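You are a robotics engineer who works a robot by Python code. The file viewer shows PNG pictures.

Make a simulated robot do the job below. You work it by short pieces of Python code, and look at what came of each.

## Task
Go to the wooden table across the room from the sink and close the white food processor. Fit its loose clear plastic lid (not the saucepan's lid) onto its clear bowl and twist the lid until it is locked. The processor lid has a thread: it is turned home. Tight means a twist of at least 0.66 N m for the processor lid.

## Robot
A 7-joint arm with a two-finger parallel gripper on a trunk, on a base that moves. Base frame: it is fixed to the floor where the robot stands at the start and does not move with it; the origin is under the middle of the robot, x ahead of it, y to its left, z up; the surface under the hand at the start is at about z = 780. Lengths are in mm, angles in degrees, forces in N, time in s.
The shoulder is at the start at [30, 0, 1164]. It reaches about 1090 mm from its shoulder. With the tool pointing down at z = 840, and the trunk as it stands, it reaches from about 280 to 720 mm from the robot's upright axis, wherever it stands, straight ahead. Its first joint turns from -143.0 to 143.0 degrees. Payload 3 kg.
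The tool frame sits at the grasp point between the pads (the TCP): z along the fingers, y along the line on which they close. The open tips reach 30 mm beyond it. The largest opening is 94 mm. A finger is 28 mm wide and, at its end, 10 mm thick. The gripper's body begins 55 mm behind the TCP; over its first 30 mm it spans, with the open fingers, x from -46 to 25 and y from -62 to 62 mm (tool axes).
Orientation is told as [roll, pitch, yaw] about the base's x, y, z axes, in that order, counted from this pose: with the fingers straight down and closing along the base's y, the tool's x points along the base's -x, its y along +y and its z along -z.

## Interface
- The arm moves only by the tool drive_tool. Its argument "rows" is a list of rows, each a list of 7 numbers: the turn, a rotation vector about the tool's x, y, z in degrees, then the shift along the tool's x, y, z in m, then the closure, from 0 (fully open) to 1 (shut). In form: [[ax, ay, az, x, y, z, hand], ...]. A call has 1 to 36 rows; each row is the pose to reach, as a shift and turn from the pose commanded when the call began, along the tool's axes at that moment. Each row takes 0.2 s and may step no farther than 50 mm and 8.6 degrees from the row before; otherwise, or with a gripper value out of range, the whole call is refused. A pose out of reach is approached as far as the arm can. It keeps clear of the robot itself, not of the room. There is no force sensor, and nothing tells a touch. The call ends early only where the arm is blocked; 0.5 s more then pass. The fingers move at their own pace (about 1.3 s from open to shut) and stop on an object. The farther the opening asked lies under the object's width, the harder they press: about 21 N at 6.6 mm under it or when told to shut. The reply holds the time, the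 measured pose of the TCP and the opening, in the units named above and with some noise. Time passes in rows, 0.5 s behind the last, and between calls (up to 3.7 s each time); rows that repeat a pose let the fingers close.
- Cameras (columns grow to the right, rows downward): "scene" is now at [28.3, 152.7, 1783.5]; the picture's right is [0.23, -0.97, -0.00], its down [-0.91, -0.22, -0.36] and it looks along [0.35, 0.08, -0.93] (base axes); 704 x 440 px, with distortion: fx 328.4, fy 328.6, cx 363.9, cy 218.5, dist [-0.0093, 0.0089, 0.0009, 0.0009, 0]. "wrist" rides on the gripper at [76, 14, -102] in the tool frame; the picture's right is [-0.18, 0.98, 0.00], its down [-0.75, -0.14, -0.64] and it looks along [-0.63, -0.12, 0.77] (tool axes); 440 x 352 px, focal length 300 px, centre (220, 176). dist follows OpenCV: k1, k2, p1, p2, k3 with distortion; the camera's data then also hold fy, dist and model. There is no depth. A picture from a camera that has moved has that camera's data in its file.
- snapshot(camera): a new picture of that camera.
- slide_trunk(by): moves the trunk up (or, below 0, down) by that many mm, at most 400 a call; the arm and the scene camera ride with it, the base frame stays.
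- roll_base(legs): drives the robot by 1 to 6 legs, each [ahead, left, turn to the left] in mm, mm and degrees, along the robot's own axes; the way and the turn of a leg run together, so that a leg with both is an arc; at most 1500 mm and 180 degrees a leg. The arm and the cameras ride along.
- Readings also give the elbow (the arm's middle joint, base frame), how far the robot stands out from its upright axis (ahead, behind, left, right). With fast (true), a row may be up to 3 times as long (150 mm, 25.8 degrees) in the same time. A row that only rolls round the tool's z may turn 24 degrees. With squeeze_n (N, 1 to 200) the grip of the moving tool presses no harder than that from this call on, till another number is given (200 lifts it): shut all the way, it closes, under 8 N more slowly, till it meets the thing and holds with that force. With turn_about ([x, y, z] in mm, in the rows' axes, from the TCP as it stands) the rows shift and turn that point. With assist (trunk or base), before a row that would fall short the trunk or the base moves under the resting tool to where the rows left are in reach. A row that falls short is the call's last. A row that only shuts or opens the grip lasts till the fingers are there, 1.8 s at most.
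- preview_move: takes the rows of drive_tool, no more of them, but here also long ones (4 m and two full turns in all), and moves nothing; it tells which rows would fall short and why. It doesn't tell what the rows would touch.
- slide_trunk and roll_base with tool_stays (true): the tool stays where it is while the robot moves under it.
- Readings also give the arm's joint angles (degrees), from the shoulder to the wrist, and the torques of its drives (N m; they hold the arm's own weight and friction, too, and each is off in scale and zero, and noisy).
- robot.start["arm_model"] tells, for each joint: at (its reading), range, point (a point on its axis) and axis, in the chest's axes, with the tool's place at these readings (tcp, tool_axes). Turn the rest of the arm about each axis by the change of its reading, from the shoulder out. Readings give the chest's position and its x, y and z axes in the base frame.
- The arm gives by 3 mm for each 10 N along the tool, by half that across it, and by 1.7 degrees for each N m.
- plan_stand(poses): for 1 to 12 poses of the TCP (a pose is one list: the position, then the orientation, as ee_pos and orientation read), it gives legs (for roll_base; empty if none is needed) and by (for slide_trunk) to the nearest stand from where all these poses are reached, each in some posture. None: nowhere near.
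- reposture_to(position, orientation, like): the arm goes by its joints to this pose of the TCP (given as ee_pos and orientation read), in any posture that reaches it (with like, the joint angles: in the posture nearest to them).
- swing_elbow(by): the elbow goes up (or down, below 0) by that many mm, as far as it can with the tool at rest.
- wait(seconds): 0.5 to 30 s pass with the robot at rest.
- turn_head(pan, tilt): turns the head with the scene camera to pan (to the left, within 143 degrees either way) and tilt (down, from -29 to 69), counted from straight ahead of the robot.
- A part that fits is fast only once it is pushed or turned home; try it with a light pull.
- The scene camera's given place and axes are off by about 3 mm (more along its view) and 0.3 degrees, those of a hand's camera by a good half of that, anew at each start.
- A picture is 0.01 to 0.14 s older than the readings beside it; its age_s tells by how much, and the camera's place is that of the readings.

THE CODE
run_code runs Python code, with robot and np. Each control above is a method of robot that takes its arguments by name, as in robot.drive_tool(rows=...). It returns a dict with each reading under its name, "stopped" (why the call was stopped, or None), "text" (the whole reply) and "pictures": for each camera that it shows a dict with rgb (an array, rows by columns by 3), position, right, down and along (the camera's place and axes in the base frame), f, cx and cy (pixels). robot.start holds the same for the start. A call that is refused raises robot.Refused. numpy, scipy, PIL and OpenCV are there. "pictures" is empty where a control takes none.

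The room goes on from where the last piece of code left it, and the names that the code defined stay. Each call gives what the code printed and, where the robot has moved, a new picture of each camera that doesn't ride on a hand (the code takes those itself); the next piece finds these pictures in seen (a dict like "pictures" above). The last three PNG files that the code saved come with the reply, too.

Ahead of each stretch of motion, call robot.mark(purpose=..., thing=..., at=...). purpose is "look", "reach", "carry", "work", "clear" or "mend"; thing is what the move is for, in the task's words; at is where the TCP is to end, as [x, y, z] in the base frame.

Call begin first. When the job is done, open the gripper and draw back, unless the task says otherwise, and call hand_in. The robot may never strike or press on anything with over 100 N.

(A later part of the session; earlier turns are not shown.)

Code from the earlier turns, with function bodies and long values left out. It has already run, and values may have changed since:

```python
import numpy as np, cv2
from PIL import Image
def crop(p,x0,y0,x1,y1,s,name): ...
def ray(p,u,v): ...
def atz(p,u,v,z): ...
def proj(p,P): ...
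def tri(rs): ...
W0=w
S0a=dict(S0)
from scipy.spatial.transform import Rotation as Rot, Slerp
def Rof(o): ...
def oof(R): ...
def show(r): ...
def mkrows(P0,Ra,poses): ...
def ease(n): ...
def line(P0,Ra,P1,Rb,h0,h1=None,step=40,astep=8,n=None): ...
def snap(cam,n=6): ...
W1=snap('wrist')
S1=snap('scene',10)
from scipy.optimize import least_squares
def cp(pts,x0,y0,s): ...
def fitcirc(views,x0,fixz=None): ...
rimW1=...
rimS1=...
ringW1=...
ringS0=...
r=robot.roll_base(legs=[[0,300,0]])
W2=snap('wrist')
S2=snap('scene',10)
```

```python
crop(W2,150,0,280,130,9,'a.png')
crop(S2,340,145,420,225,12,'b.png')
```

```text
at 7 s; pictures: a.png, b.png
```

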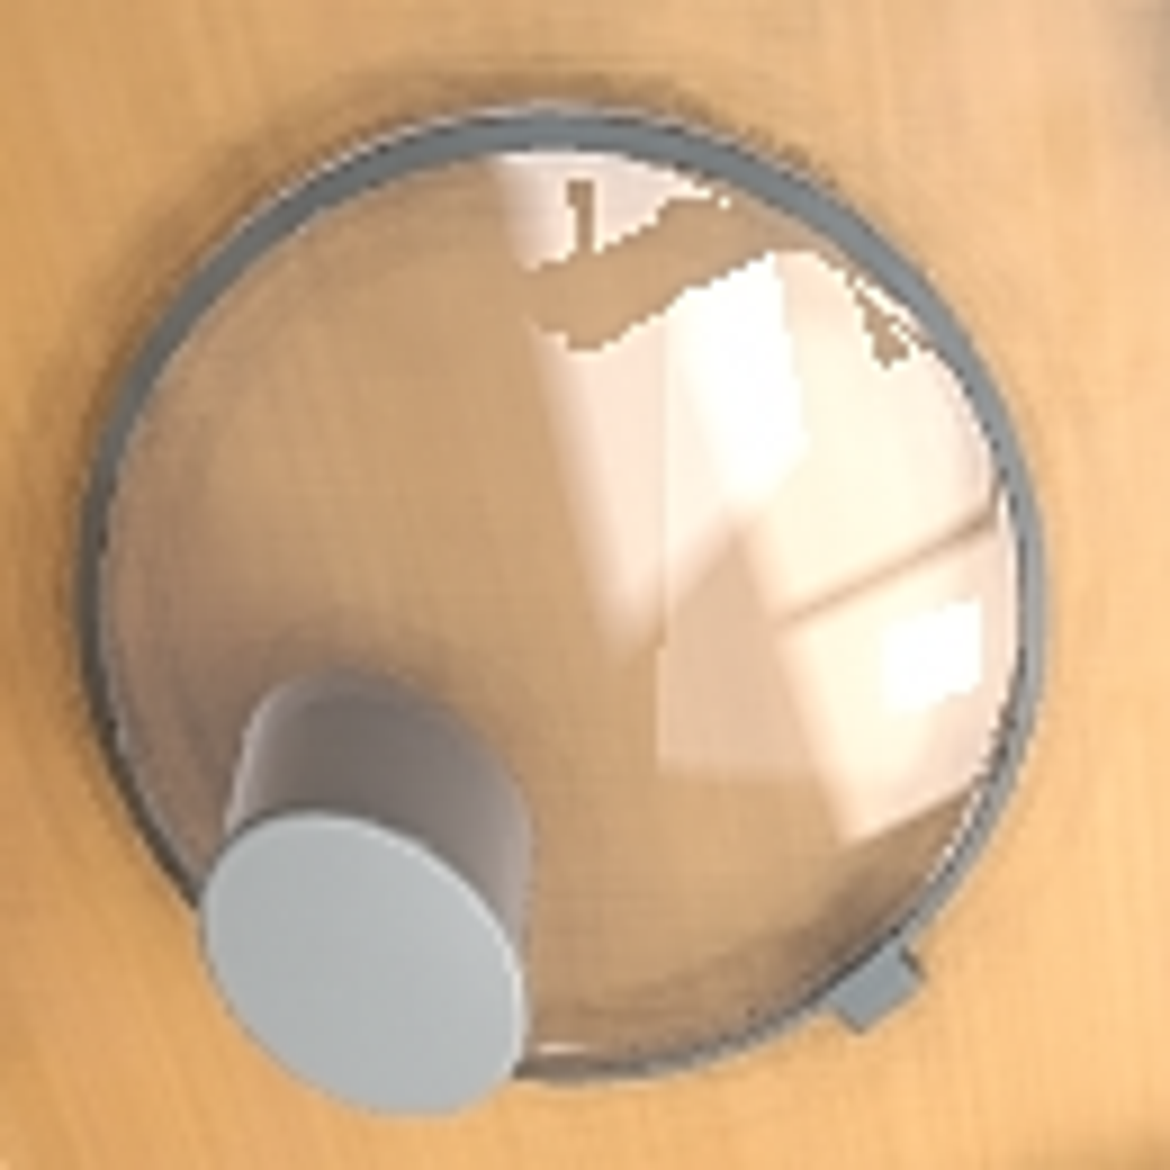

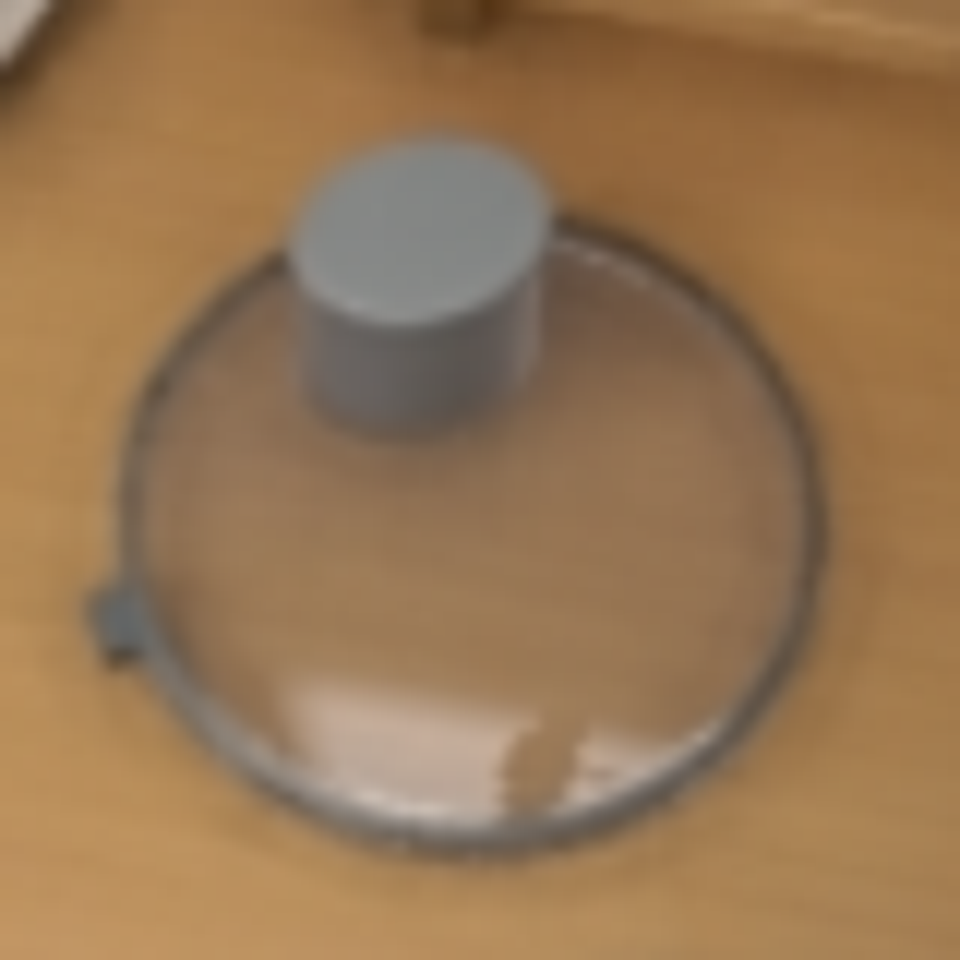

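```python
def fitell(views,x0,fixz=None):
    def res(x):
        z=x[2] if fixz is None else fixz
        o=[];c,s=np.cos(np.radians(x[5])),np.sin(np.radians(x[5]))
        for p,pts,wt in views:
            for u,v in pts:
                P=atz(p,u,v,z)[:2]-x[:2]
                a=c*P[0]+s*P[1];b=-s*P[0]+c*P[1]
                o.append(wt*(np.hypot(a/x[3],b/x[4])-1)*np.sqrt(x[3]*x[4]))
        return np.array(o)
    s=least_squares(res,x0); return np.round(s.x,1),np.round(np.sqrt(np.mean(s.fun**2)),2)
tubeW2=cp([(200,925),(215,865),(260,825),(330,812),(410,835),(480,895),(520,965),(528,1030),(505,1085),(450,1114),(380,1113),(300,1080),(230,1010)],150,0,9)
tubeW1=cp([(238,740),(260,697),(330,675),(410,685),(470,730),(497,790),(260,790),(310,830)],185,145,10)
tubeS2=cp([(292,255),(310,195),(370,148),(445,133),(515,155),(552,210),(535,265),(470,312),(390,327),(325,305)],340,145,12)
tubeS0=cp([(250,222),(275,170),(330,142),(390,136),(440,155),(462,200),(440,250),(385,282),(320,292),(270,268)],250,125,10)
x0=[567,548,861,25,33,30]
print('wrist',fitell([(W1,tubeW1,1),(W2,tubeW2,1)],x0))
print('scene',fitell([(S0a,tubeS0,1),(S2,tubeS2,1)],x0))
ringW2=cp([(90,590),(115,430),(190,295),(300,195),(420,143),(550,128),(690,153),(820,222),(930,325),(1005,460),(1033,600),(1015,750),(950,875),(800,1010),(690,1057),(570,1073),(110,740),(170,870)],150,0,9)
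ringS2=cp([(130,530),(150,410),(210,315),(270,265),(580,228),(690,280),(780,385),(815,520),(790,660),(710,770),(600,830),(470,848),(340,822),(230,750),(165,660)],340,145,12)
print('ring wrist',fitcirc([(W1,ringW1,1),(W2,ringW2,1)],[520,524,790,95]))
print('ring scene',fitcirc([(S0a,ringS0,1),(S2,ringS2,1)],[520,524,790,95]))
print('tab',tri([ray(W1,*cp([(768,655)],185,145,10)[0]),ray(W2,*cp([(878,990)],150,0,9)[0])]))
print('spindle scene',tri([ray(S2,*cp([(764,373)],340,130,5)[0]),ray(S1,*cp([(543,572)],335,130,11)[0])]))
```

```text
wrist (array([567.8, 544.1, 870.2,  27.1,  35.3,  29.4]), np.float64(0.46))
scene (array([561.6, 543.8, 866.3,  29. ,  35.3,  33.1]), np.float64(0.87))
ring wrist (array([525.4, 517.4, 798. ,  96.6]), np.float64(1.01))
ring scene (array([516.7, 516.1, 795.5,  97.3]), np.float64(1.34))
tab (array([471.21123537, 608.33899032, 791.47950471]), [np.float64(0.0625613805724244), np.float64(0.06256138057245451)])
spindle scene (array([453.33665438, 196.8912708 , 969.39034358]), [np.float64(0.5029918138595157), np.float64(0.5029918138595177)])
at 7 s; pictures: none, as the robot has not moved
```

```python
for z in (805,810,815,820,825):
    print(z,[np.round(atz(W2,u,v,z)[:2]-[567.8,544.1],1) for u,v in cp([(335,675),(440,710),(270,700)],150,0,9)])
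for n,pt in (('l1',(303,245)),('l2',(1197,382))):
    P=atz(W1,*cp([pt],170,20,7)[0],1033); print(n,P,np.degrees(np.arctan2(P[1]-198,P[0]-458)))
for pt in ((455,115),(950,360),(680,805)):
    P=atz(S1,*cp([pt],335,130,11)[0],1033); print(P,np.degrees(np.arctan2(P[1]-198,P[0]-453)))
P0=np.array(r['ee_pos']);Ra=Rof(r['orientation'])
P1=np.array([567,544,925.]);Rb=Rof([0,0,121])
rows=mkrows(P0,Ra,line(P0,Ra,P1,Rb,0,step=42))
print(len(rows)); pv=robot.preview_move(rows=rows)['text'];print(pv)
if 'every row' in pv:
    robot.mark(purpose='reach',thing='clear plastic lid of the food processor (its feed tube)',at=P1.tolist())
    r=robot.drive_tool(rows=rows); show(r)
    W3=snap('wrist'); crop(W3,0,0,440,352,3,'w.png')
```

```text
805 [array([  2.9, -33.7]), array([-16.4, -22.6]), array([ 17.3, -31.1])]
810 [array([  2. , -35.5]), array([-17.1, -24.5]), array([ 16.3, -33. ])]
815 [array([  1.1, -37.3]), array([-17.8, -26.4]), array([ 15.3, -34.8])]
820 [array([  0.2, -39.1]), array([-18.5, -28.3]), array([ 14.2, -36.6])]
825 [array([ -0.6, -40.9]), array([-19.2, -30.2]), array([ 13.2, -38.5])]
l1 [ 499.44031228  112.94085656 1033.        ] -64.02492969201646
l2 [ 370.89364098  157.59627653 1033.        ] -155.11607587154867
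[ 537.48755777  240.90784114 1033.        ] 26.92418781159269
[ 497.46406167  111.03150811 1033.        ] -62.92086887289121
[ 368.87567566  150.95802707 1033.        ] -150.7862606647194
11
every row is in reach
stopped None
t 9.3
ee_pos [566.5, 545.1, 927.7]
orientation [0.2, -0.2, 121.0]
opening 94.2
joint angles [-39.6, 24.5, 12.9, 16.4, -10.7, 13.3, -98.0]
joint torques [-0.32, -15.54, -0.81, -5.25, -0.03, 0.49, 0.11]
robot x, y, heading [4.7, 299.5, -0.1]
chest position [3.2, 301.7, 1248.4]
at 9 s; pictures: scene, w.png
```

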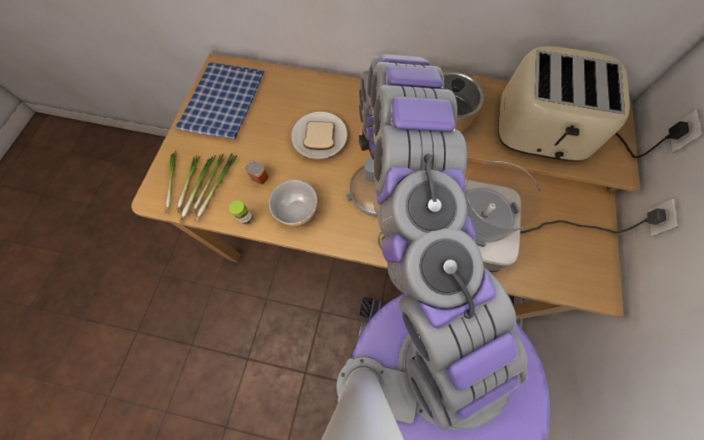

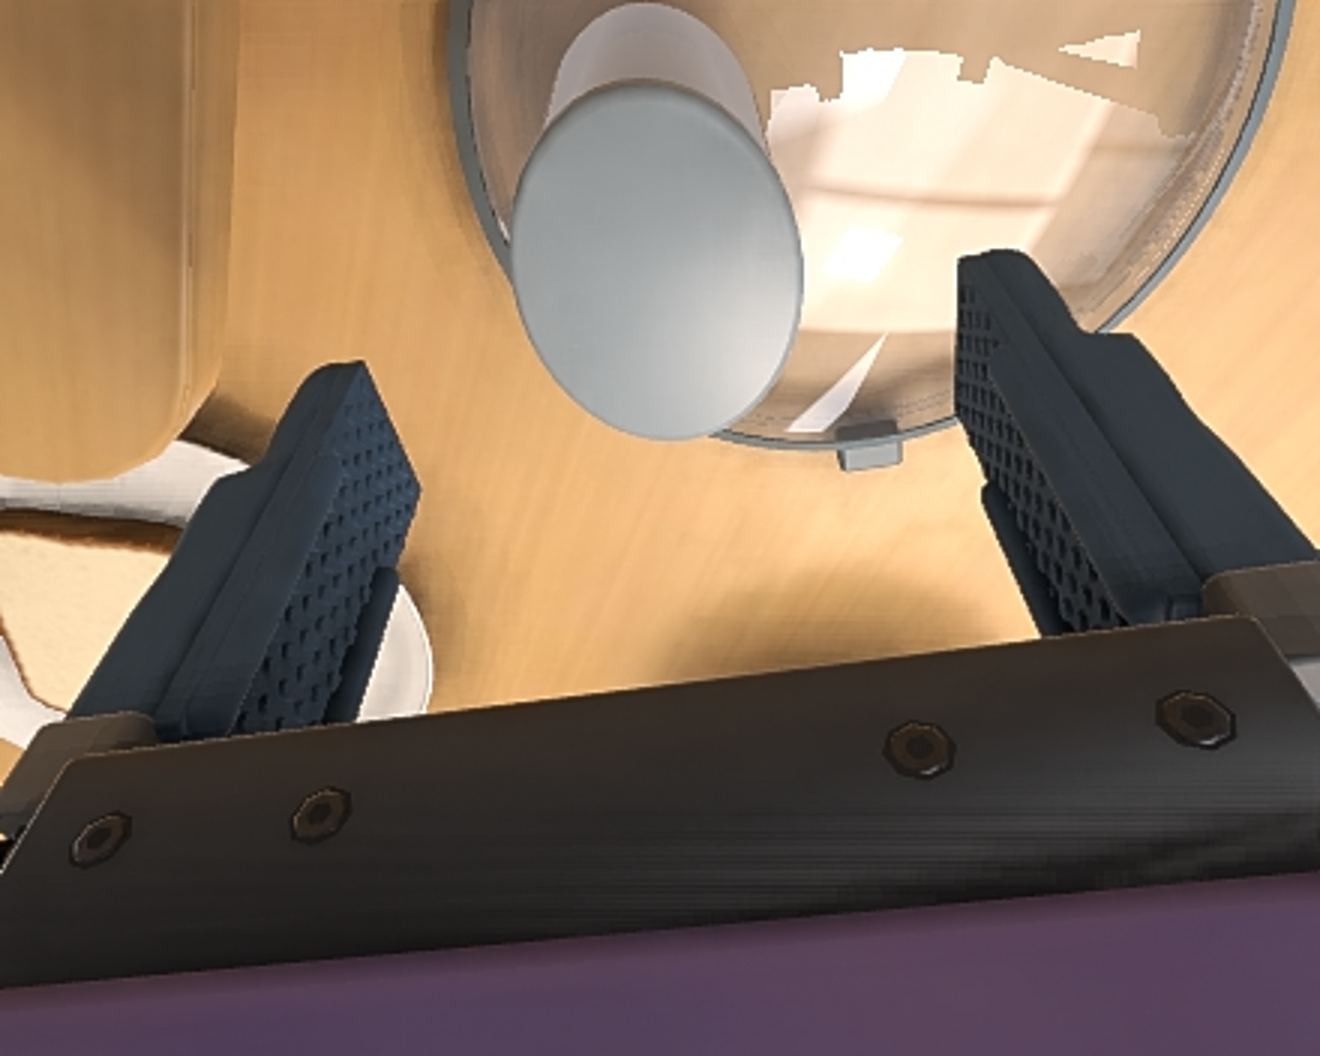

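```python
W3=snap('wrist',12)
S3=snap('scene',12)
tubeW3=cp([(511,260),(519,190),(550,128),(595,90),(645,78),(700,92),(755,135),(790,200),(803,275),(795,345),(762,400),(720,430),(670,440),(610,428),(560,390),(525,330)],0,0,3)
print('W123',fitell([(W1,tubeW1,.3),(W2,tubeW2,.5),(W3,tubeW3,1)],x0))
print('W23',fitell([(W2,tubeW2,.5),(W3,tubeW3,1)],x0))
for z in (865,870,875): print(z,fitell([(W3,tubeW3,1)],x0,fixz=z))
for z in (795,800,805,810,815,820):
    print(z,[np.round(Rot.from_euler('z',-31,degrees=True).apply(atz(W3,u,v,z)-[567.8,544.1,0])[:2],1) for u,v in cp([(645,2),(575,35),(725,40)],0,0,3)])
crop(W3,140,0,440,170,4,'a.png')
crop(S3,440,145,560,280,8,'b.png')
print({k:v for k,v in W3.items() if k!='rgb'})
```

```text
W123 (array([568.2, 540.9, 872.1,  27. ,  35.5,  28.5]), np.float64(0.56))
W23 (array([568.1, 541.2, 871.6,  27.1,  35.7,  28.4]), np.float64(0.61))
865 (array([  567.2,   543.6, 16053.4,    28.2,    37.1,    28.4]), np.float64(0.28))
870 (array([5.68000e+02, 5.41400e+02, 3.47517e+04, 2.74000e+01, 3.60000e+01,
       2.84000e+01]), np.float64(0.27))
875 (array([ 5.68800e+02,  5.39200e+02, -2.83551e+04,  2.65000e+01,
        3.49000e+01,  2.84000e+01]), np.float64(0.26))
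795 [array([ -4.6, -36.4]), array([ 12.8, -32.8]), array([-21.4, -25.3])]
800 [array([ -4.8, -37.2]), array([ 12.2, -33.7]), array([-21.3, -26.4])]
805 [array([ -5. , -38.1]), array([ 11.6, -34.7]), array([-21.2, -27.4])]
810 [array([ -5.2, -38.9]), array([ 11. , -35.6]), array([-21. , -28.5])]
815 [array([ -5.5, -39.8]), array([ 10.4, -36.5]), array([-20.9, -29.6])]
820 [array([ -5.7, -40.6]), array([  9.8, -37.4]), array([-20.8, -30.7])]
{'position': array([ 594. ,  471.5, 1029.5]), 'right': array([-0.938 , -0.3468,  0.0024]), 'down': array([-0.2637,  0.7177,  0.6444]), 'along': array([-0.2252,  0.6038, -0.7646]), 'f': 299.9, 'cx': 220.0, 'cy': 176.0, 'age_s': 0.037}
at 9 s; pictures: a.png, b.png
```

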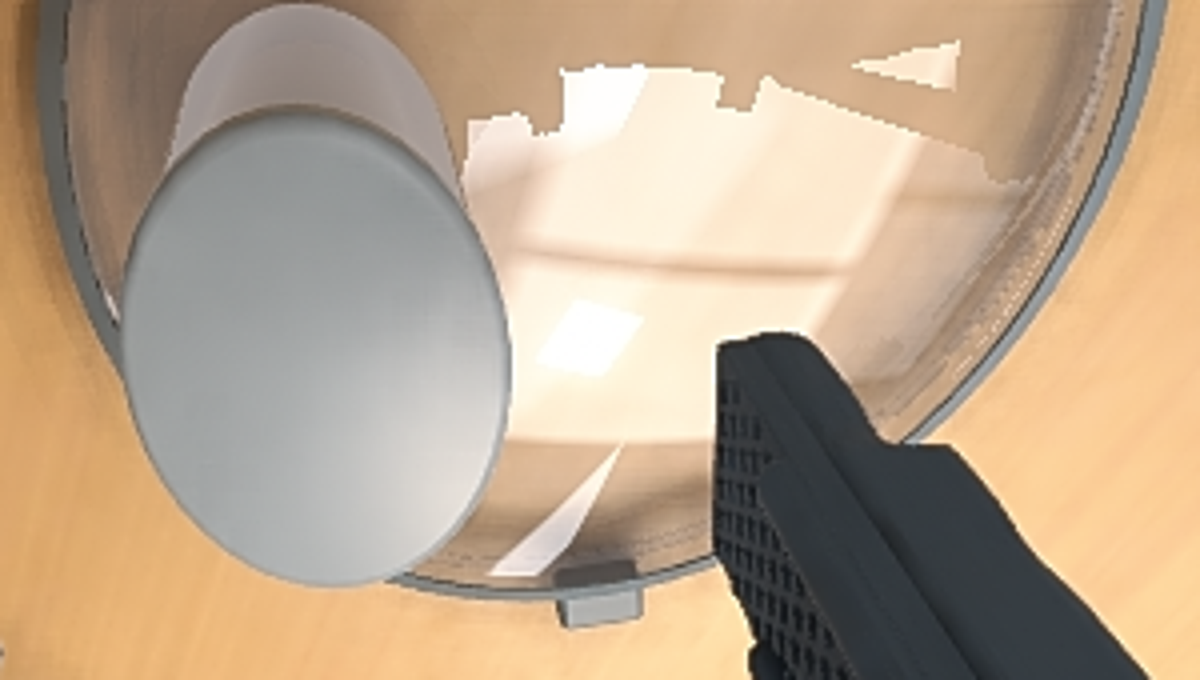

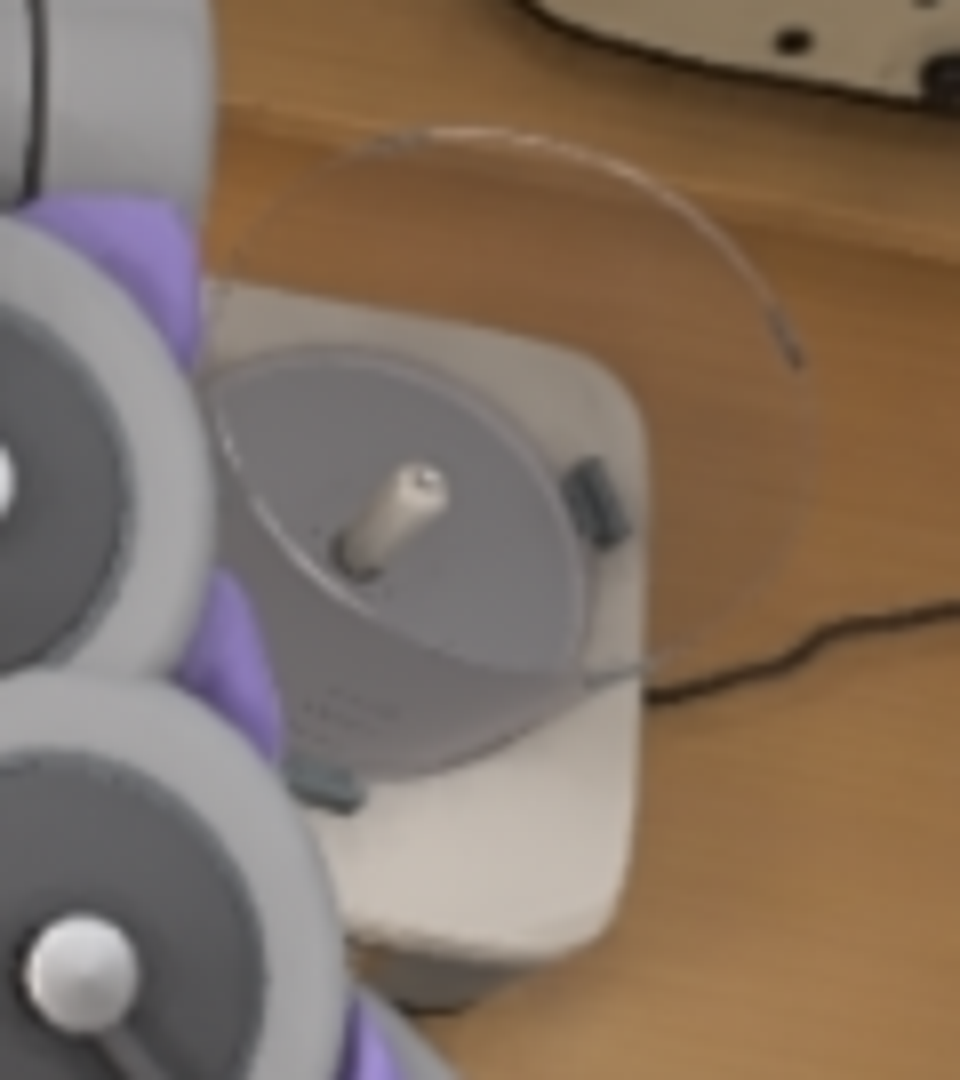

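```python
t=robot.snapshot(camera='wrist'); print(t.keys())
def pose(n=12):
    rs=[robot.snapshot(camera='wrist') for i in range(n)]
    if 'ee_pos' in rs[0]:
        P=np.array([x['ee_pos'] for x in rs]); 
        R=Rot.from_matrix([Rof(x['orientation']) for x in rs]).mean().as_matrix()
        return P.mean(0),R,P.std(0)
    return None
print(pose())
```

```text
dict_keys(['stopped', 'text', 'taken', 'pictures'])
None
at 9 s; pictures: none, as the robot has not moved
```

```python
for i in range(3):
    q=robot.snapshot(camera='wrist')['pictures']['wrist']; print(q['position'],q['right'],q['along'])
def camintool(q,P,o):
    R=Rof(o); return np.round(R.T@(q['position']-np.array(P)),2),np.round(np.array([q['right'],q['down'],q['along']])@R,4)
print(camintool(W0,robot.start['ee_pos'],robot.start['orientation']))
print(camintool(W1,[489.1, 90.1, 1241.3],[0.1, 0.0, 90.1]))
print(camintool(W2,[489.5, 389.3, 1239.9],[0.2, 0.1, 90.1]))
print(camintool(W3,r['ee_pos'],r['orientation']))
```

```text
[ 594.   471.5 1029.5] [-0.938  -0.3468  0.0024] [-0.2252  0.6038 -0.7646]
[ 594.   471.5 1029.5] [-0.938  -0.3468  0.0024] [-0.2252  0.6038 -0.7646]
[ 594.   471.5 1029.5] [-0.938  -0.3468  0.0024] [-0.2252  0.6038 -0.7646]
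(array([  77.18,   15.5 , -102.77]), array([[-1.850e-01,  9.827e-01,  2.000e-04],
       [-7.539e-01, -1.419e-01, -6.416e-01],
       [-6.304e-01, -1.188e-01,  7.671e-01]]))
(array([  75.18,   14.31, -102.88]), array([[-0.1855,  0.9827, -0.0011],
       [-0.7532, -0.1429, -0.6421],
       [-0.6311, -0.1182,  0.7666]]))
(array([  74.56,   15.3 , -104.82]), array([[-1.873e-01,  9.823e-01, -5.000e-04],
       [-7.523e-01, -1.438e-01, -6.429e-01],
       [-6.315e-01, -1.201e-01,  7.660e-01]]))
(array([  76.9 ,   14.69, -102.02]), array([[-0.1858,  0.9826,  0.0017],
       [-0.7532, -0.1414, -0.6423],
       [-0.6309, -0.1206,  0.7664]]))
at 9 s; pictures: none, as the robot has not moved
```

```python
Ct=np.array([76.0,14.4,-102.4])
CR=Rot.from_matrix(np.array([[-0.186,0.9826,0],[-0.7532,-0.1425,-0.6422],[-0.631,-0.1194,0.7665]])).as_matrix()
def pose(q=None):
    if q is None: q=robot.snapshot(camera='wrist')['pictures']['wrist']
    R=Rot.from_matrix(np.array([q['right'],q['down'],q['along']]).T@CR).as_matrix()
    return q['position']-R@Ct,R
def pp():
    P,R=pose(); print('pose',np.round(P,1),np.round(oof(R),2)); return P,R
P0,Ra=pp()
Pg=np.array([568,541.3,851.]);Rg=Rof([0,0,118.7])
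ps=line(P0,Ra,Pg,Rg,0,0.15,n=5)
ps+=[(Pg,Rg,0.15),(Pg,Rg,1.0),(Pg,Rg,1.0)]
robot.mark(purpose='reach',thing='clear plastic lid of the food processor (its feed tube)',at=Pg.tolist())
r=robot.drive_tool(rows=mkrows(P0,Ra,ps)); show(r)
PG,RG=pp()
W4=snap('wrist'); crop(W4,0,0,440,352,3,'w.png')
```

```text
pose [566.9 544.3 927.3] [ 1.0000e-01 -1.9000e-01  1.2101e+02]
stopped None
t 12.1
ee_pos [567.9, 541.6, 849.5]
orientation [-0.2, 0.3, 118.7]
opening 52.9
joint angles [-39.7, 28.4, 12.0, 14.5, -3.6, 12.0, -100.1]
joint torques [-0.24, -13.75, 0.65, -4.84, -0.12, -0.29, 0.01]
robot x, y, heading [4.6, 299.5, -0.1]
chest position [3.0, 301.5, 1248.4]
pose [569.1 540.3 849.8] [ -0.12   0.3  118.83]
at 12 s; pictures: scene, w.png
```

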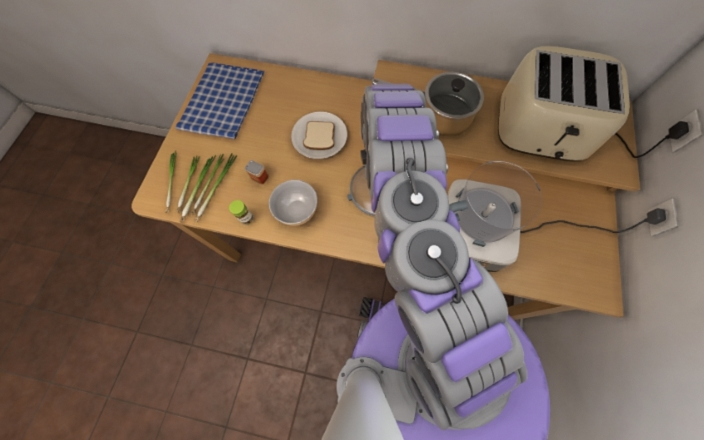

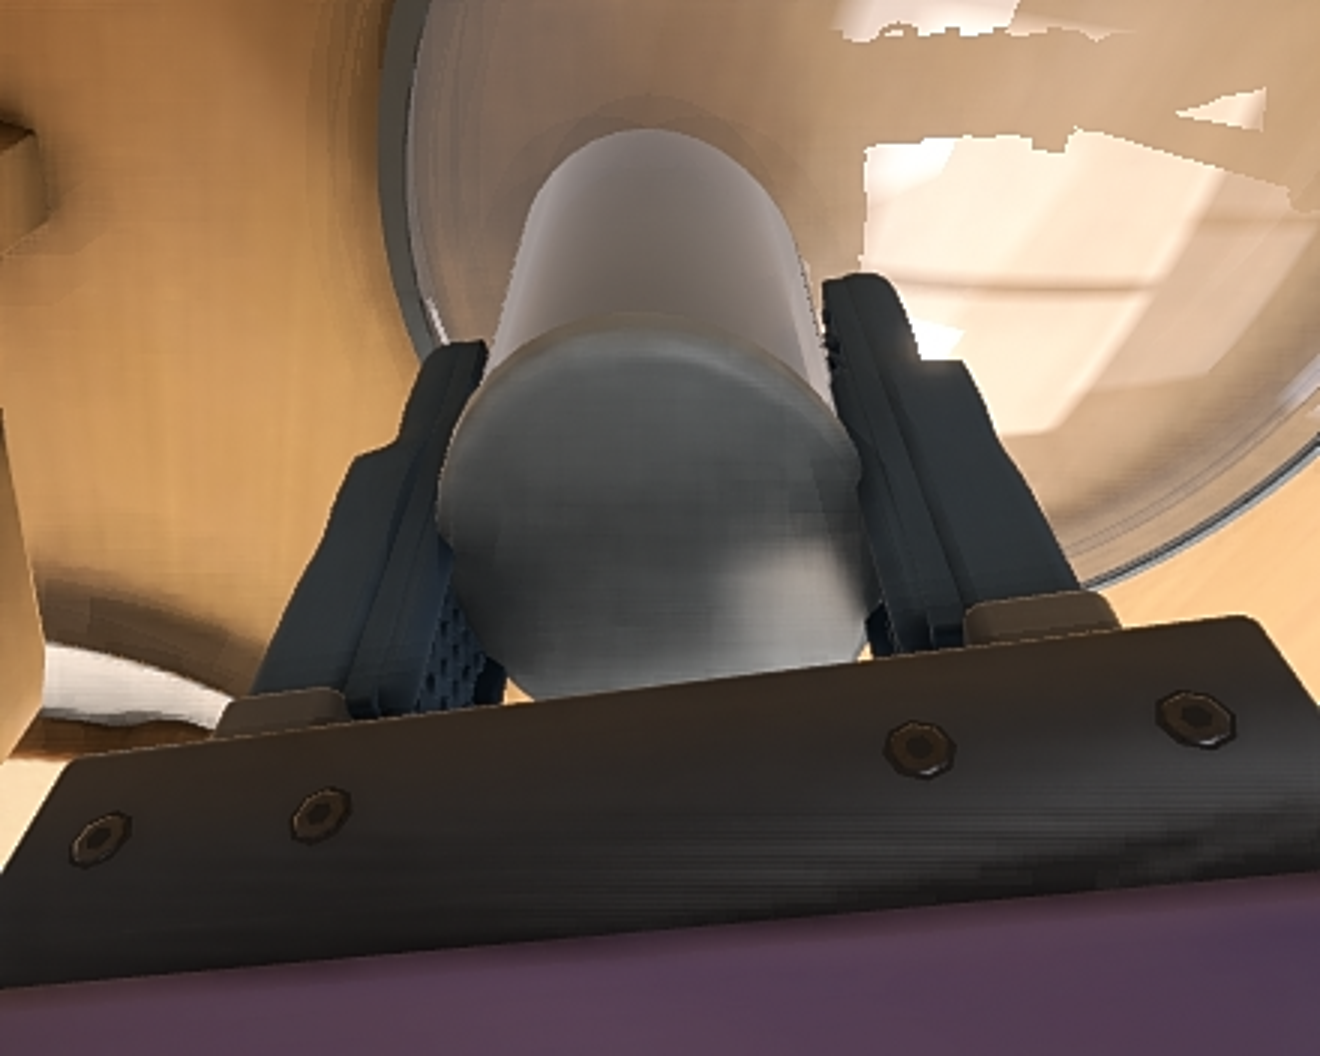

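```python
crop(W4,110,0,170,130,8,'a.png')
crop(W4,340,110,440,210,9,'b.png')
ringW3o=cp([(451,5),(449,60),(457,130),(475,195),(500,255),(730,440),(790,450),(835,449),(930,430),(1130,320),(1190,240),(1240,160),(1275,80),(1293,10)],0,0,3)
ringW4o=cp([(396,5),(384,80),(379,160),(383,240),(400,315),(418,365),(1095,590),(1160,562),(1220,527),(1280,480),(1318,447)],0,0,3)
ringW2o=cp([(78,590),(100,425),(178,283),(292,178),(415,125),(550,108),(695,135),(830,207),(942,315),(1018,455),(1046,600),(1027,755),(960,885),(805,1020),(692,1067),(570,1083),(98,745),(160,878)],150,0,9)
print(fitcirc([(W2,ringW2o,.5),(W3,ringW3o,1)],[525,517,797,99]))
print(fitcirc([(W2,ringW2o,.5),(W3,ringW3o,1),(W4,ringW4o,1)],[525,517,797,99]))
for z in (790,794,798,802):
    print(z,[fitcirc([(q,pts,1)],[525,517,797,99],fixz=z) for q,pts in ((W2,ringW2o),(W3,ringW3o),(W4,ringW4o))])
```

```text
(array([525.3, 516.2, 796.9,  98.6]), np.float64(0.75))
(array([525. , 516.7, 795.1,  99.1]), np.float64(0.74))
790 [(array([526.5, 520.2, 797. , 100.8]), np.float64(0.81)), (array([523.3, 517. , 797. , 101.5]), np.float64(0.69)), (array([ 523.2,  519.5, -292.9,  101.8]), np.float64(0.31))]
794 [(array([526.1, 518.7, 805.3, 100.1]), np.float64(0.8)), (array([524.4, 516.2, 797.2,  99.8]), np.float64(0.68)), (array([525. , 518.2, 797. ,  99.3]), np.float64(0.31))]
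798 [(array([525.7, 517.3, 797. ,  99.4]), np.float64(0.8)), (array([ 525.6,  515.4, 1886.9,   98.1]), np.float64(0.67)), (array([526.7, 516.9, 797. ,  96.8]), np.float64(0.3))]
802 [(array([525.4, 515.8, 797.2,  98.6]), np.float64(0.79)), (array([526.8, 514.7, 797. ,  96.4]), np.float64(0.66)), (array([528.4, 515.6, 797. ,  94.3]), np.float64(0.29))]
at 12 s; pictures: a.png, b.png
```

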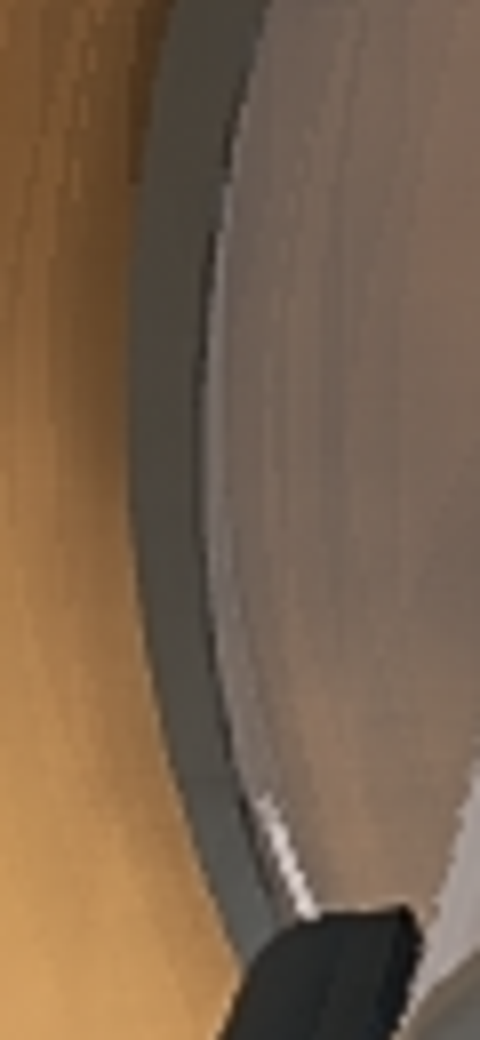

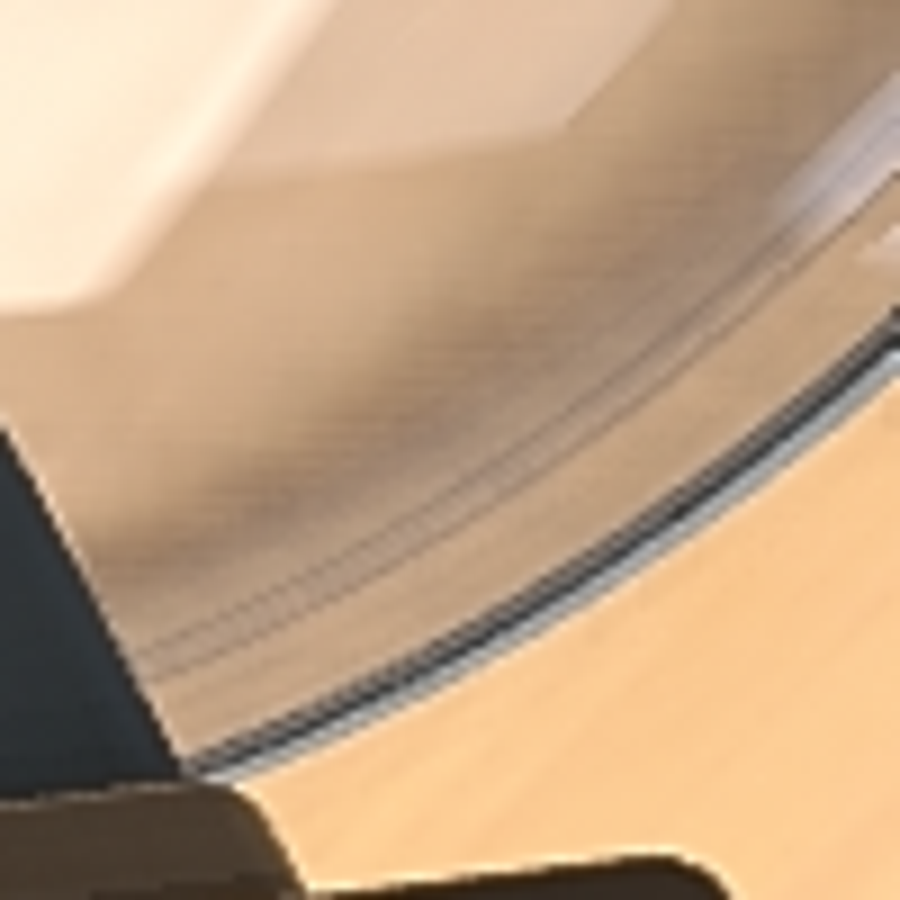

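```python
Cl=RG.T@(np.array([525.3,517.3,795.])-PG); print('lid ring centre in tool',Cl)
Lrel=RG.T  # lid axes (level on the table) in the tool frame
print('lid up in tool',RG.T@[0,0,1])
def Rz(a): return Rot.from_euler('z',a,degrees=True).as_matrix()
def lidpose(C,dyaw):
    R=Rz(dyaw)@RG
    return np.array(C,float)-R@Cl,R
B=np.array([[525.3,517.3,795],[525.3,517.3,1110],[520,500,1125],[459,198,1095]])
tt=np.linspace(0,1,400)
cur=((1-tt)**3)[:,None]*B[0]+(3*(1-tt)**2*tt)[:,None]*B[1]+(3*(1-tt)*tt**2)[:,None]*B[2]+(tt**3)[:,None]*B[3]
sl=np.r_[0,np.cumsum(np.linalg.norm(np.diff(cur,axis=0),axis=1))]; print(sl[-1])
n=20; t=np.arange(1,n+1)/n; ss=0.25*t+0.75*(3*t**2-2*t**3)
ps=[]
for s in ss:
    C=np.array([np.interp(s*sl[-1],sl,cur[:,i]) for i in range(3)])
    a=36*np.clip((s-0.1)/0.9,0,1)
    P,R=lidpose(C,a); ps.append((P,R,1.0))
    print(np.round(C),'bottom',round(C[2]-15),'gap to bowl',round(np.hypot(C[0]-459,C[1]-198)-99-95),'gap to handle',round(np.hypot(C[0]-400,C[1]-325)-99-15))
rows=mkrows(PG,RG,ps)
pv=robot.preview_move(rows=rows)['text'];print(pv, ps[-1][0])
```

```text
lid ring centre in tool [-1.31507397 49.57777196 54.71608351]
lid up in tool [ 0.00530037 -0.00218032 -0.99998358]
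575.577002984633
[525. 517. 805.] bottom 790 gap to bowl 132 gap to handle 116
[525. 517. 821.] bottom 806 gap to bowl 132 gap to handle 115
[525. 517. 843.] bottom 828 gap to bowl 132 gap to handle 115
[525. 517. 869.] bottom 854 gap to bowl 132 gap to handle 115
[525. 516. 898.] bottom 883 gap to bowl 131 gap to handle 114
[525. 514. 931.] bottom 916 gap to bowl 129 gap to handle 113
[524. 511. 967.] bottom 952 gap to bowl 126 gap to handle 110
[ 523.  506. 1004.] bottom 989 gap to bowl 120 gap to handle 104
[ 520.  494. 1041.] bottom 1026 gap to bowl 108 gap to handle 93
[ 515.  472. 1073.] bottom 1058 gap to bowl 86 gap to handle 73
[ 508.  440. 1094.] bottom 1079 gap to bowl 53 gap to handle 44
[ 501.  403. 1103.] bottom 1088 gap to bowl 15 gap to handle 13
[ 493.  366. 1105.] bottom 1090 gap to bowl -22 gap to handle -12
[ 486.  331. 1105.] bottom 1090 gap to bowl -58 gap to handle -28
[ 479.  299. 1104.] bottom 1089 gap to bowl -91 gap to handle -30
[ 474.  270. 1102.] bottom 1087 gap to bowl -121 gap to handle -22
[ 468.  245. 1099.] bottom 1084 gap to bowl -146 gap to handle -8
[ 464.  224. 1098.] bottom 1083 gap to bowl -168 gap to handle 6
[ 461.  208. 1096.] bottom 1081 gap to bowl -184 gap to handle 18
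[ 459.  198. 1095.] bottom 1080 gap to bowl -194 gap to handle 26
every row is in reach [ 480.95985667  242.32767775 1149.83025047]
at 12 s; pictures: scene
```

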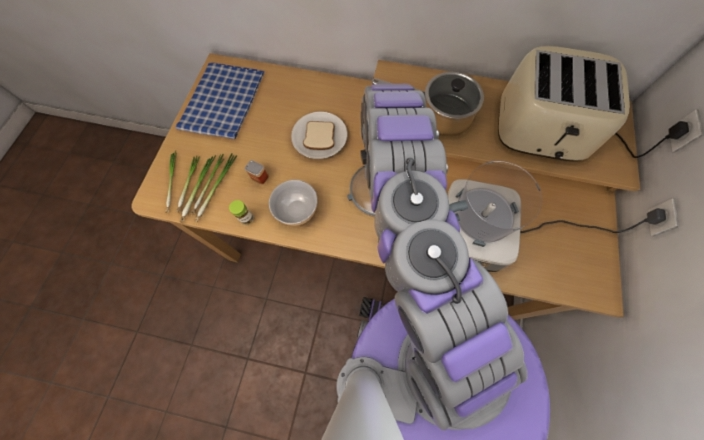

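```python
robot.mark(purpose='carry',thing='clear plastic lid onto the food processor bowl',at=ps[-1][0].tolist())
r=robot.drive_tool(rows=rows); show(r)
P5,R5=pp()
W5=snap('wrist',10); crop(W5,0,0,440,352,3,'w.png')
S5=snap('scene',10); crop(S5,420,110,600,290,6,'s.png')
```

```text
stopped None
t 17.2
ee_pos [478.9, 242.8, 1149.0]
orientation [-0.4, 0.1, 154.6]
opening 52.9
joint angles [-3.5, 9.1, 18.0, 27.5, -44.9, 15.7, -135.6]
joint torques [-0.67, -14.59, -2.92, -4.05, -0.21, -0.35, 0.12]
robot x, y, heading [4.7, 299.5, -0.1]
chest position [3.6, 298.8, 1250.5]
pose [ 478.4  242.2 1150.3] [-2.8000e-01  8.0000e-02  1.5478e+02]
at 17 s; pictures: scene, w.png, s.png
```

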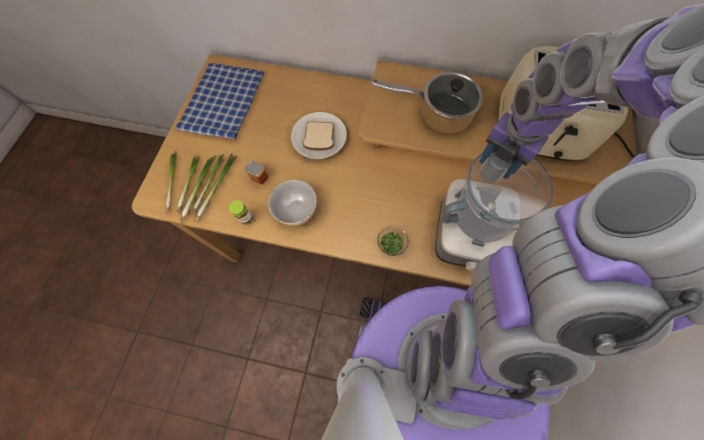

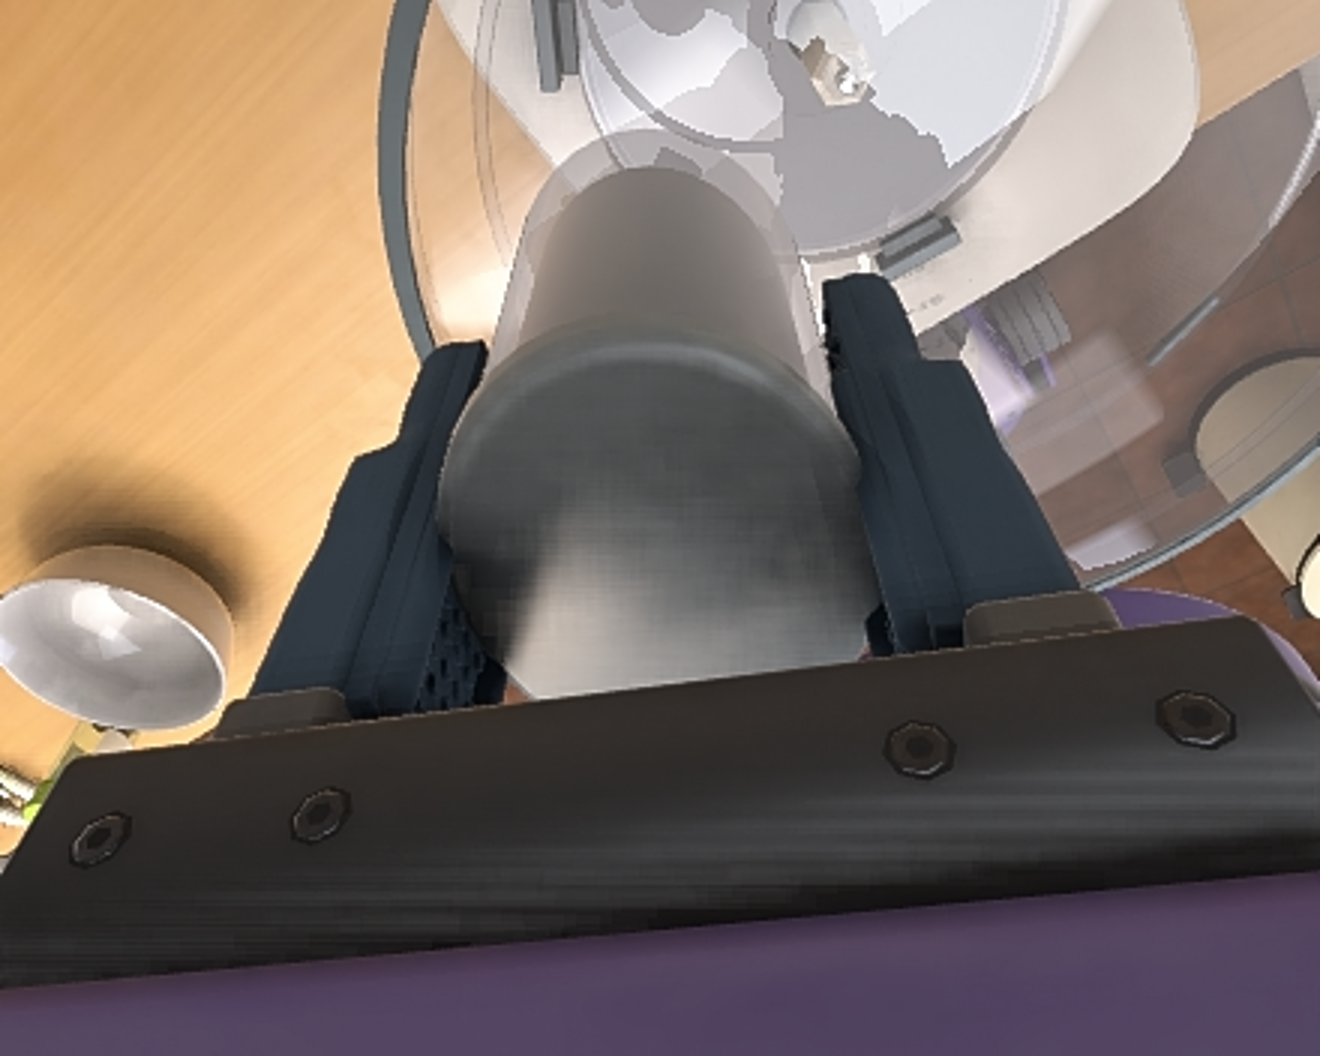

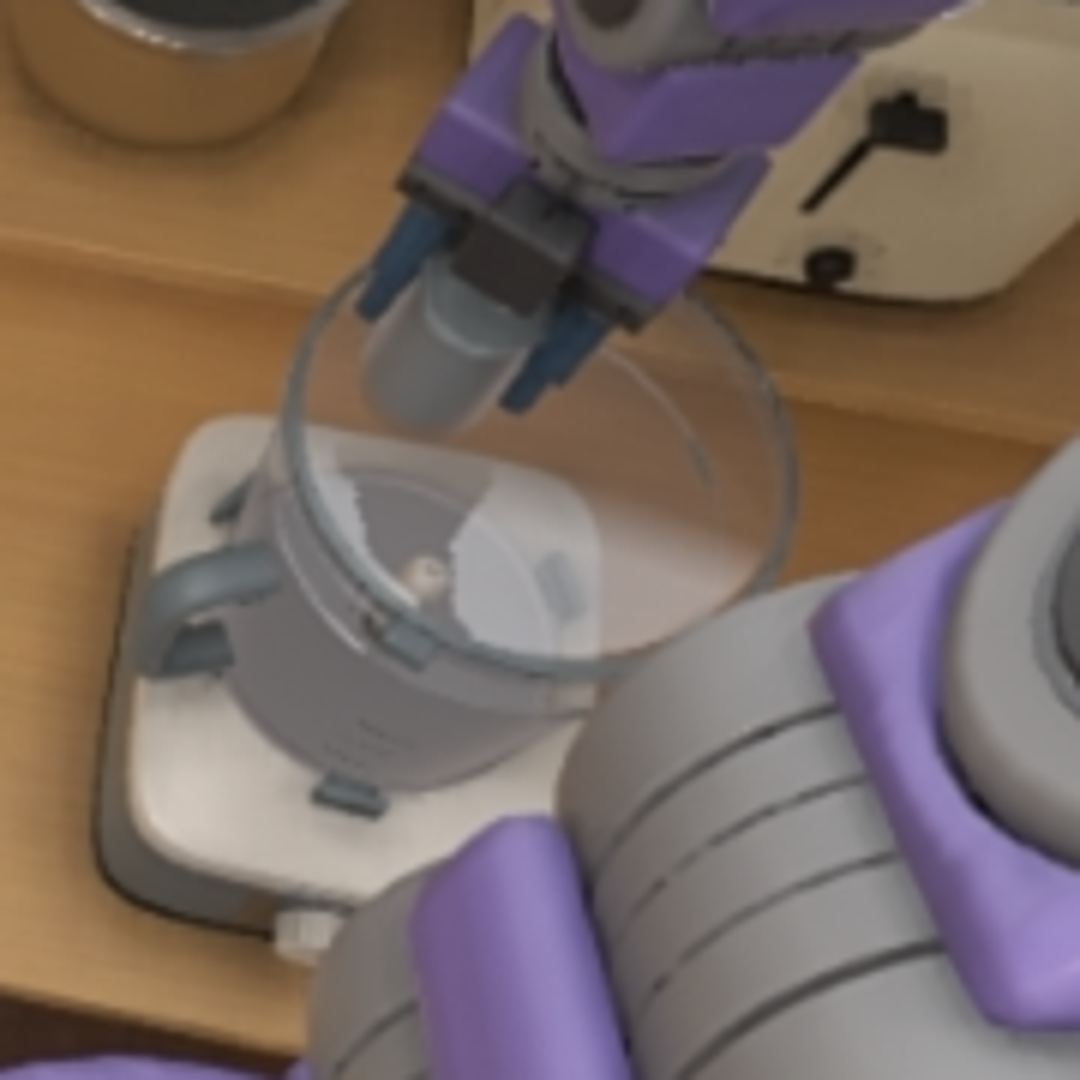

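```python
def enh(p,x0,y0,x1,y1,s,name,lo=1,hi=99):
    a=p['rgb'][y0:y1,x0:x1].astype(float); l,h=np.percentile(a,[lo,hi]); a=np.clip((a-l)/(h-l),0,1)*255
    Image.fromarray(a.astype(np.uint8)).resize(((x1-x0)*s,(y1-y0)*s),Image.BICUBIC).save(name)
enh(W5,115,0,215,125,9,'a.png')
enh(W5,330,0,440,210,6,'b.png')
enh(W5,240,0,340,100,10,'c.png')
```

```text
at 17 s; pictures: a.png, b.png, c.png
```

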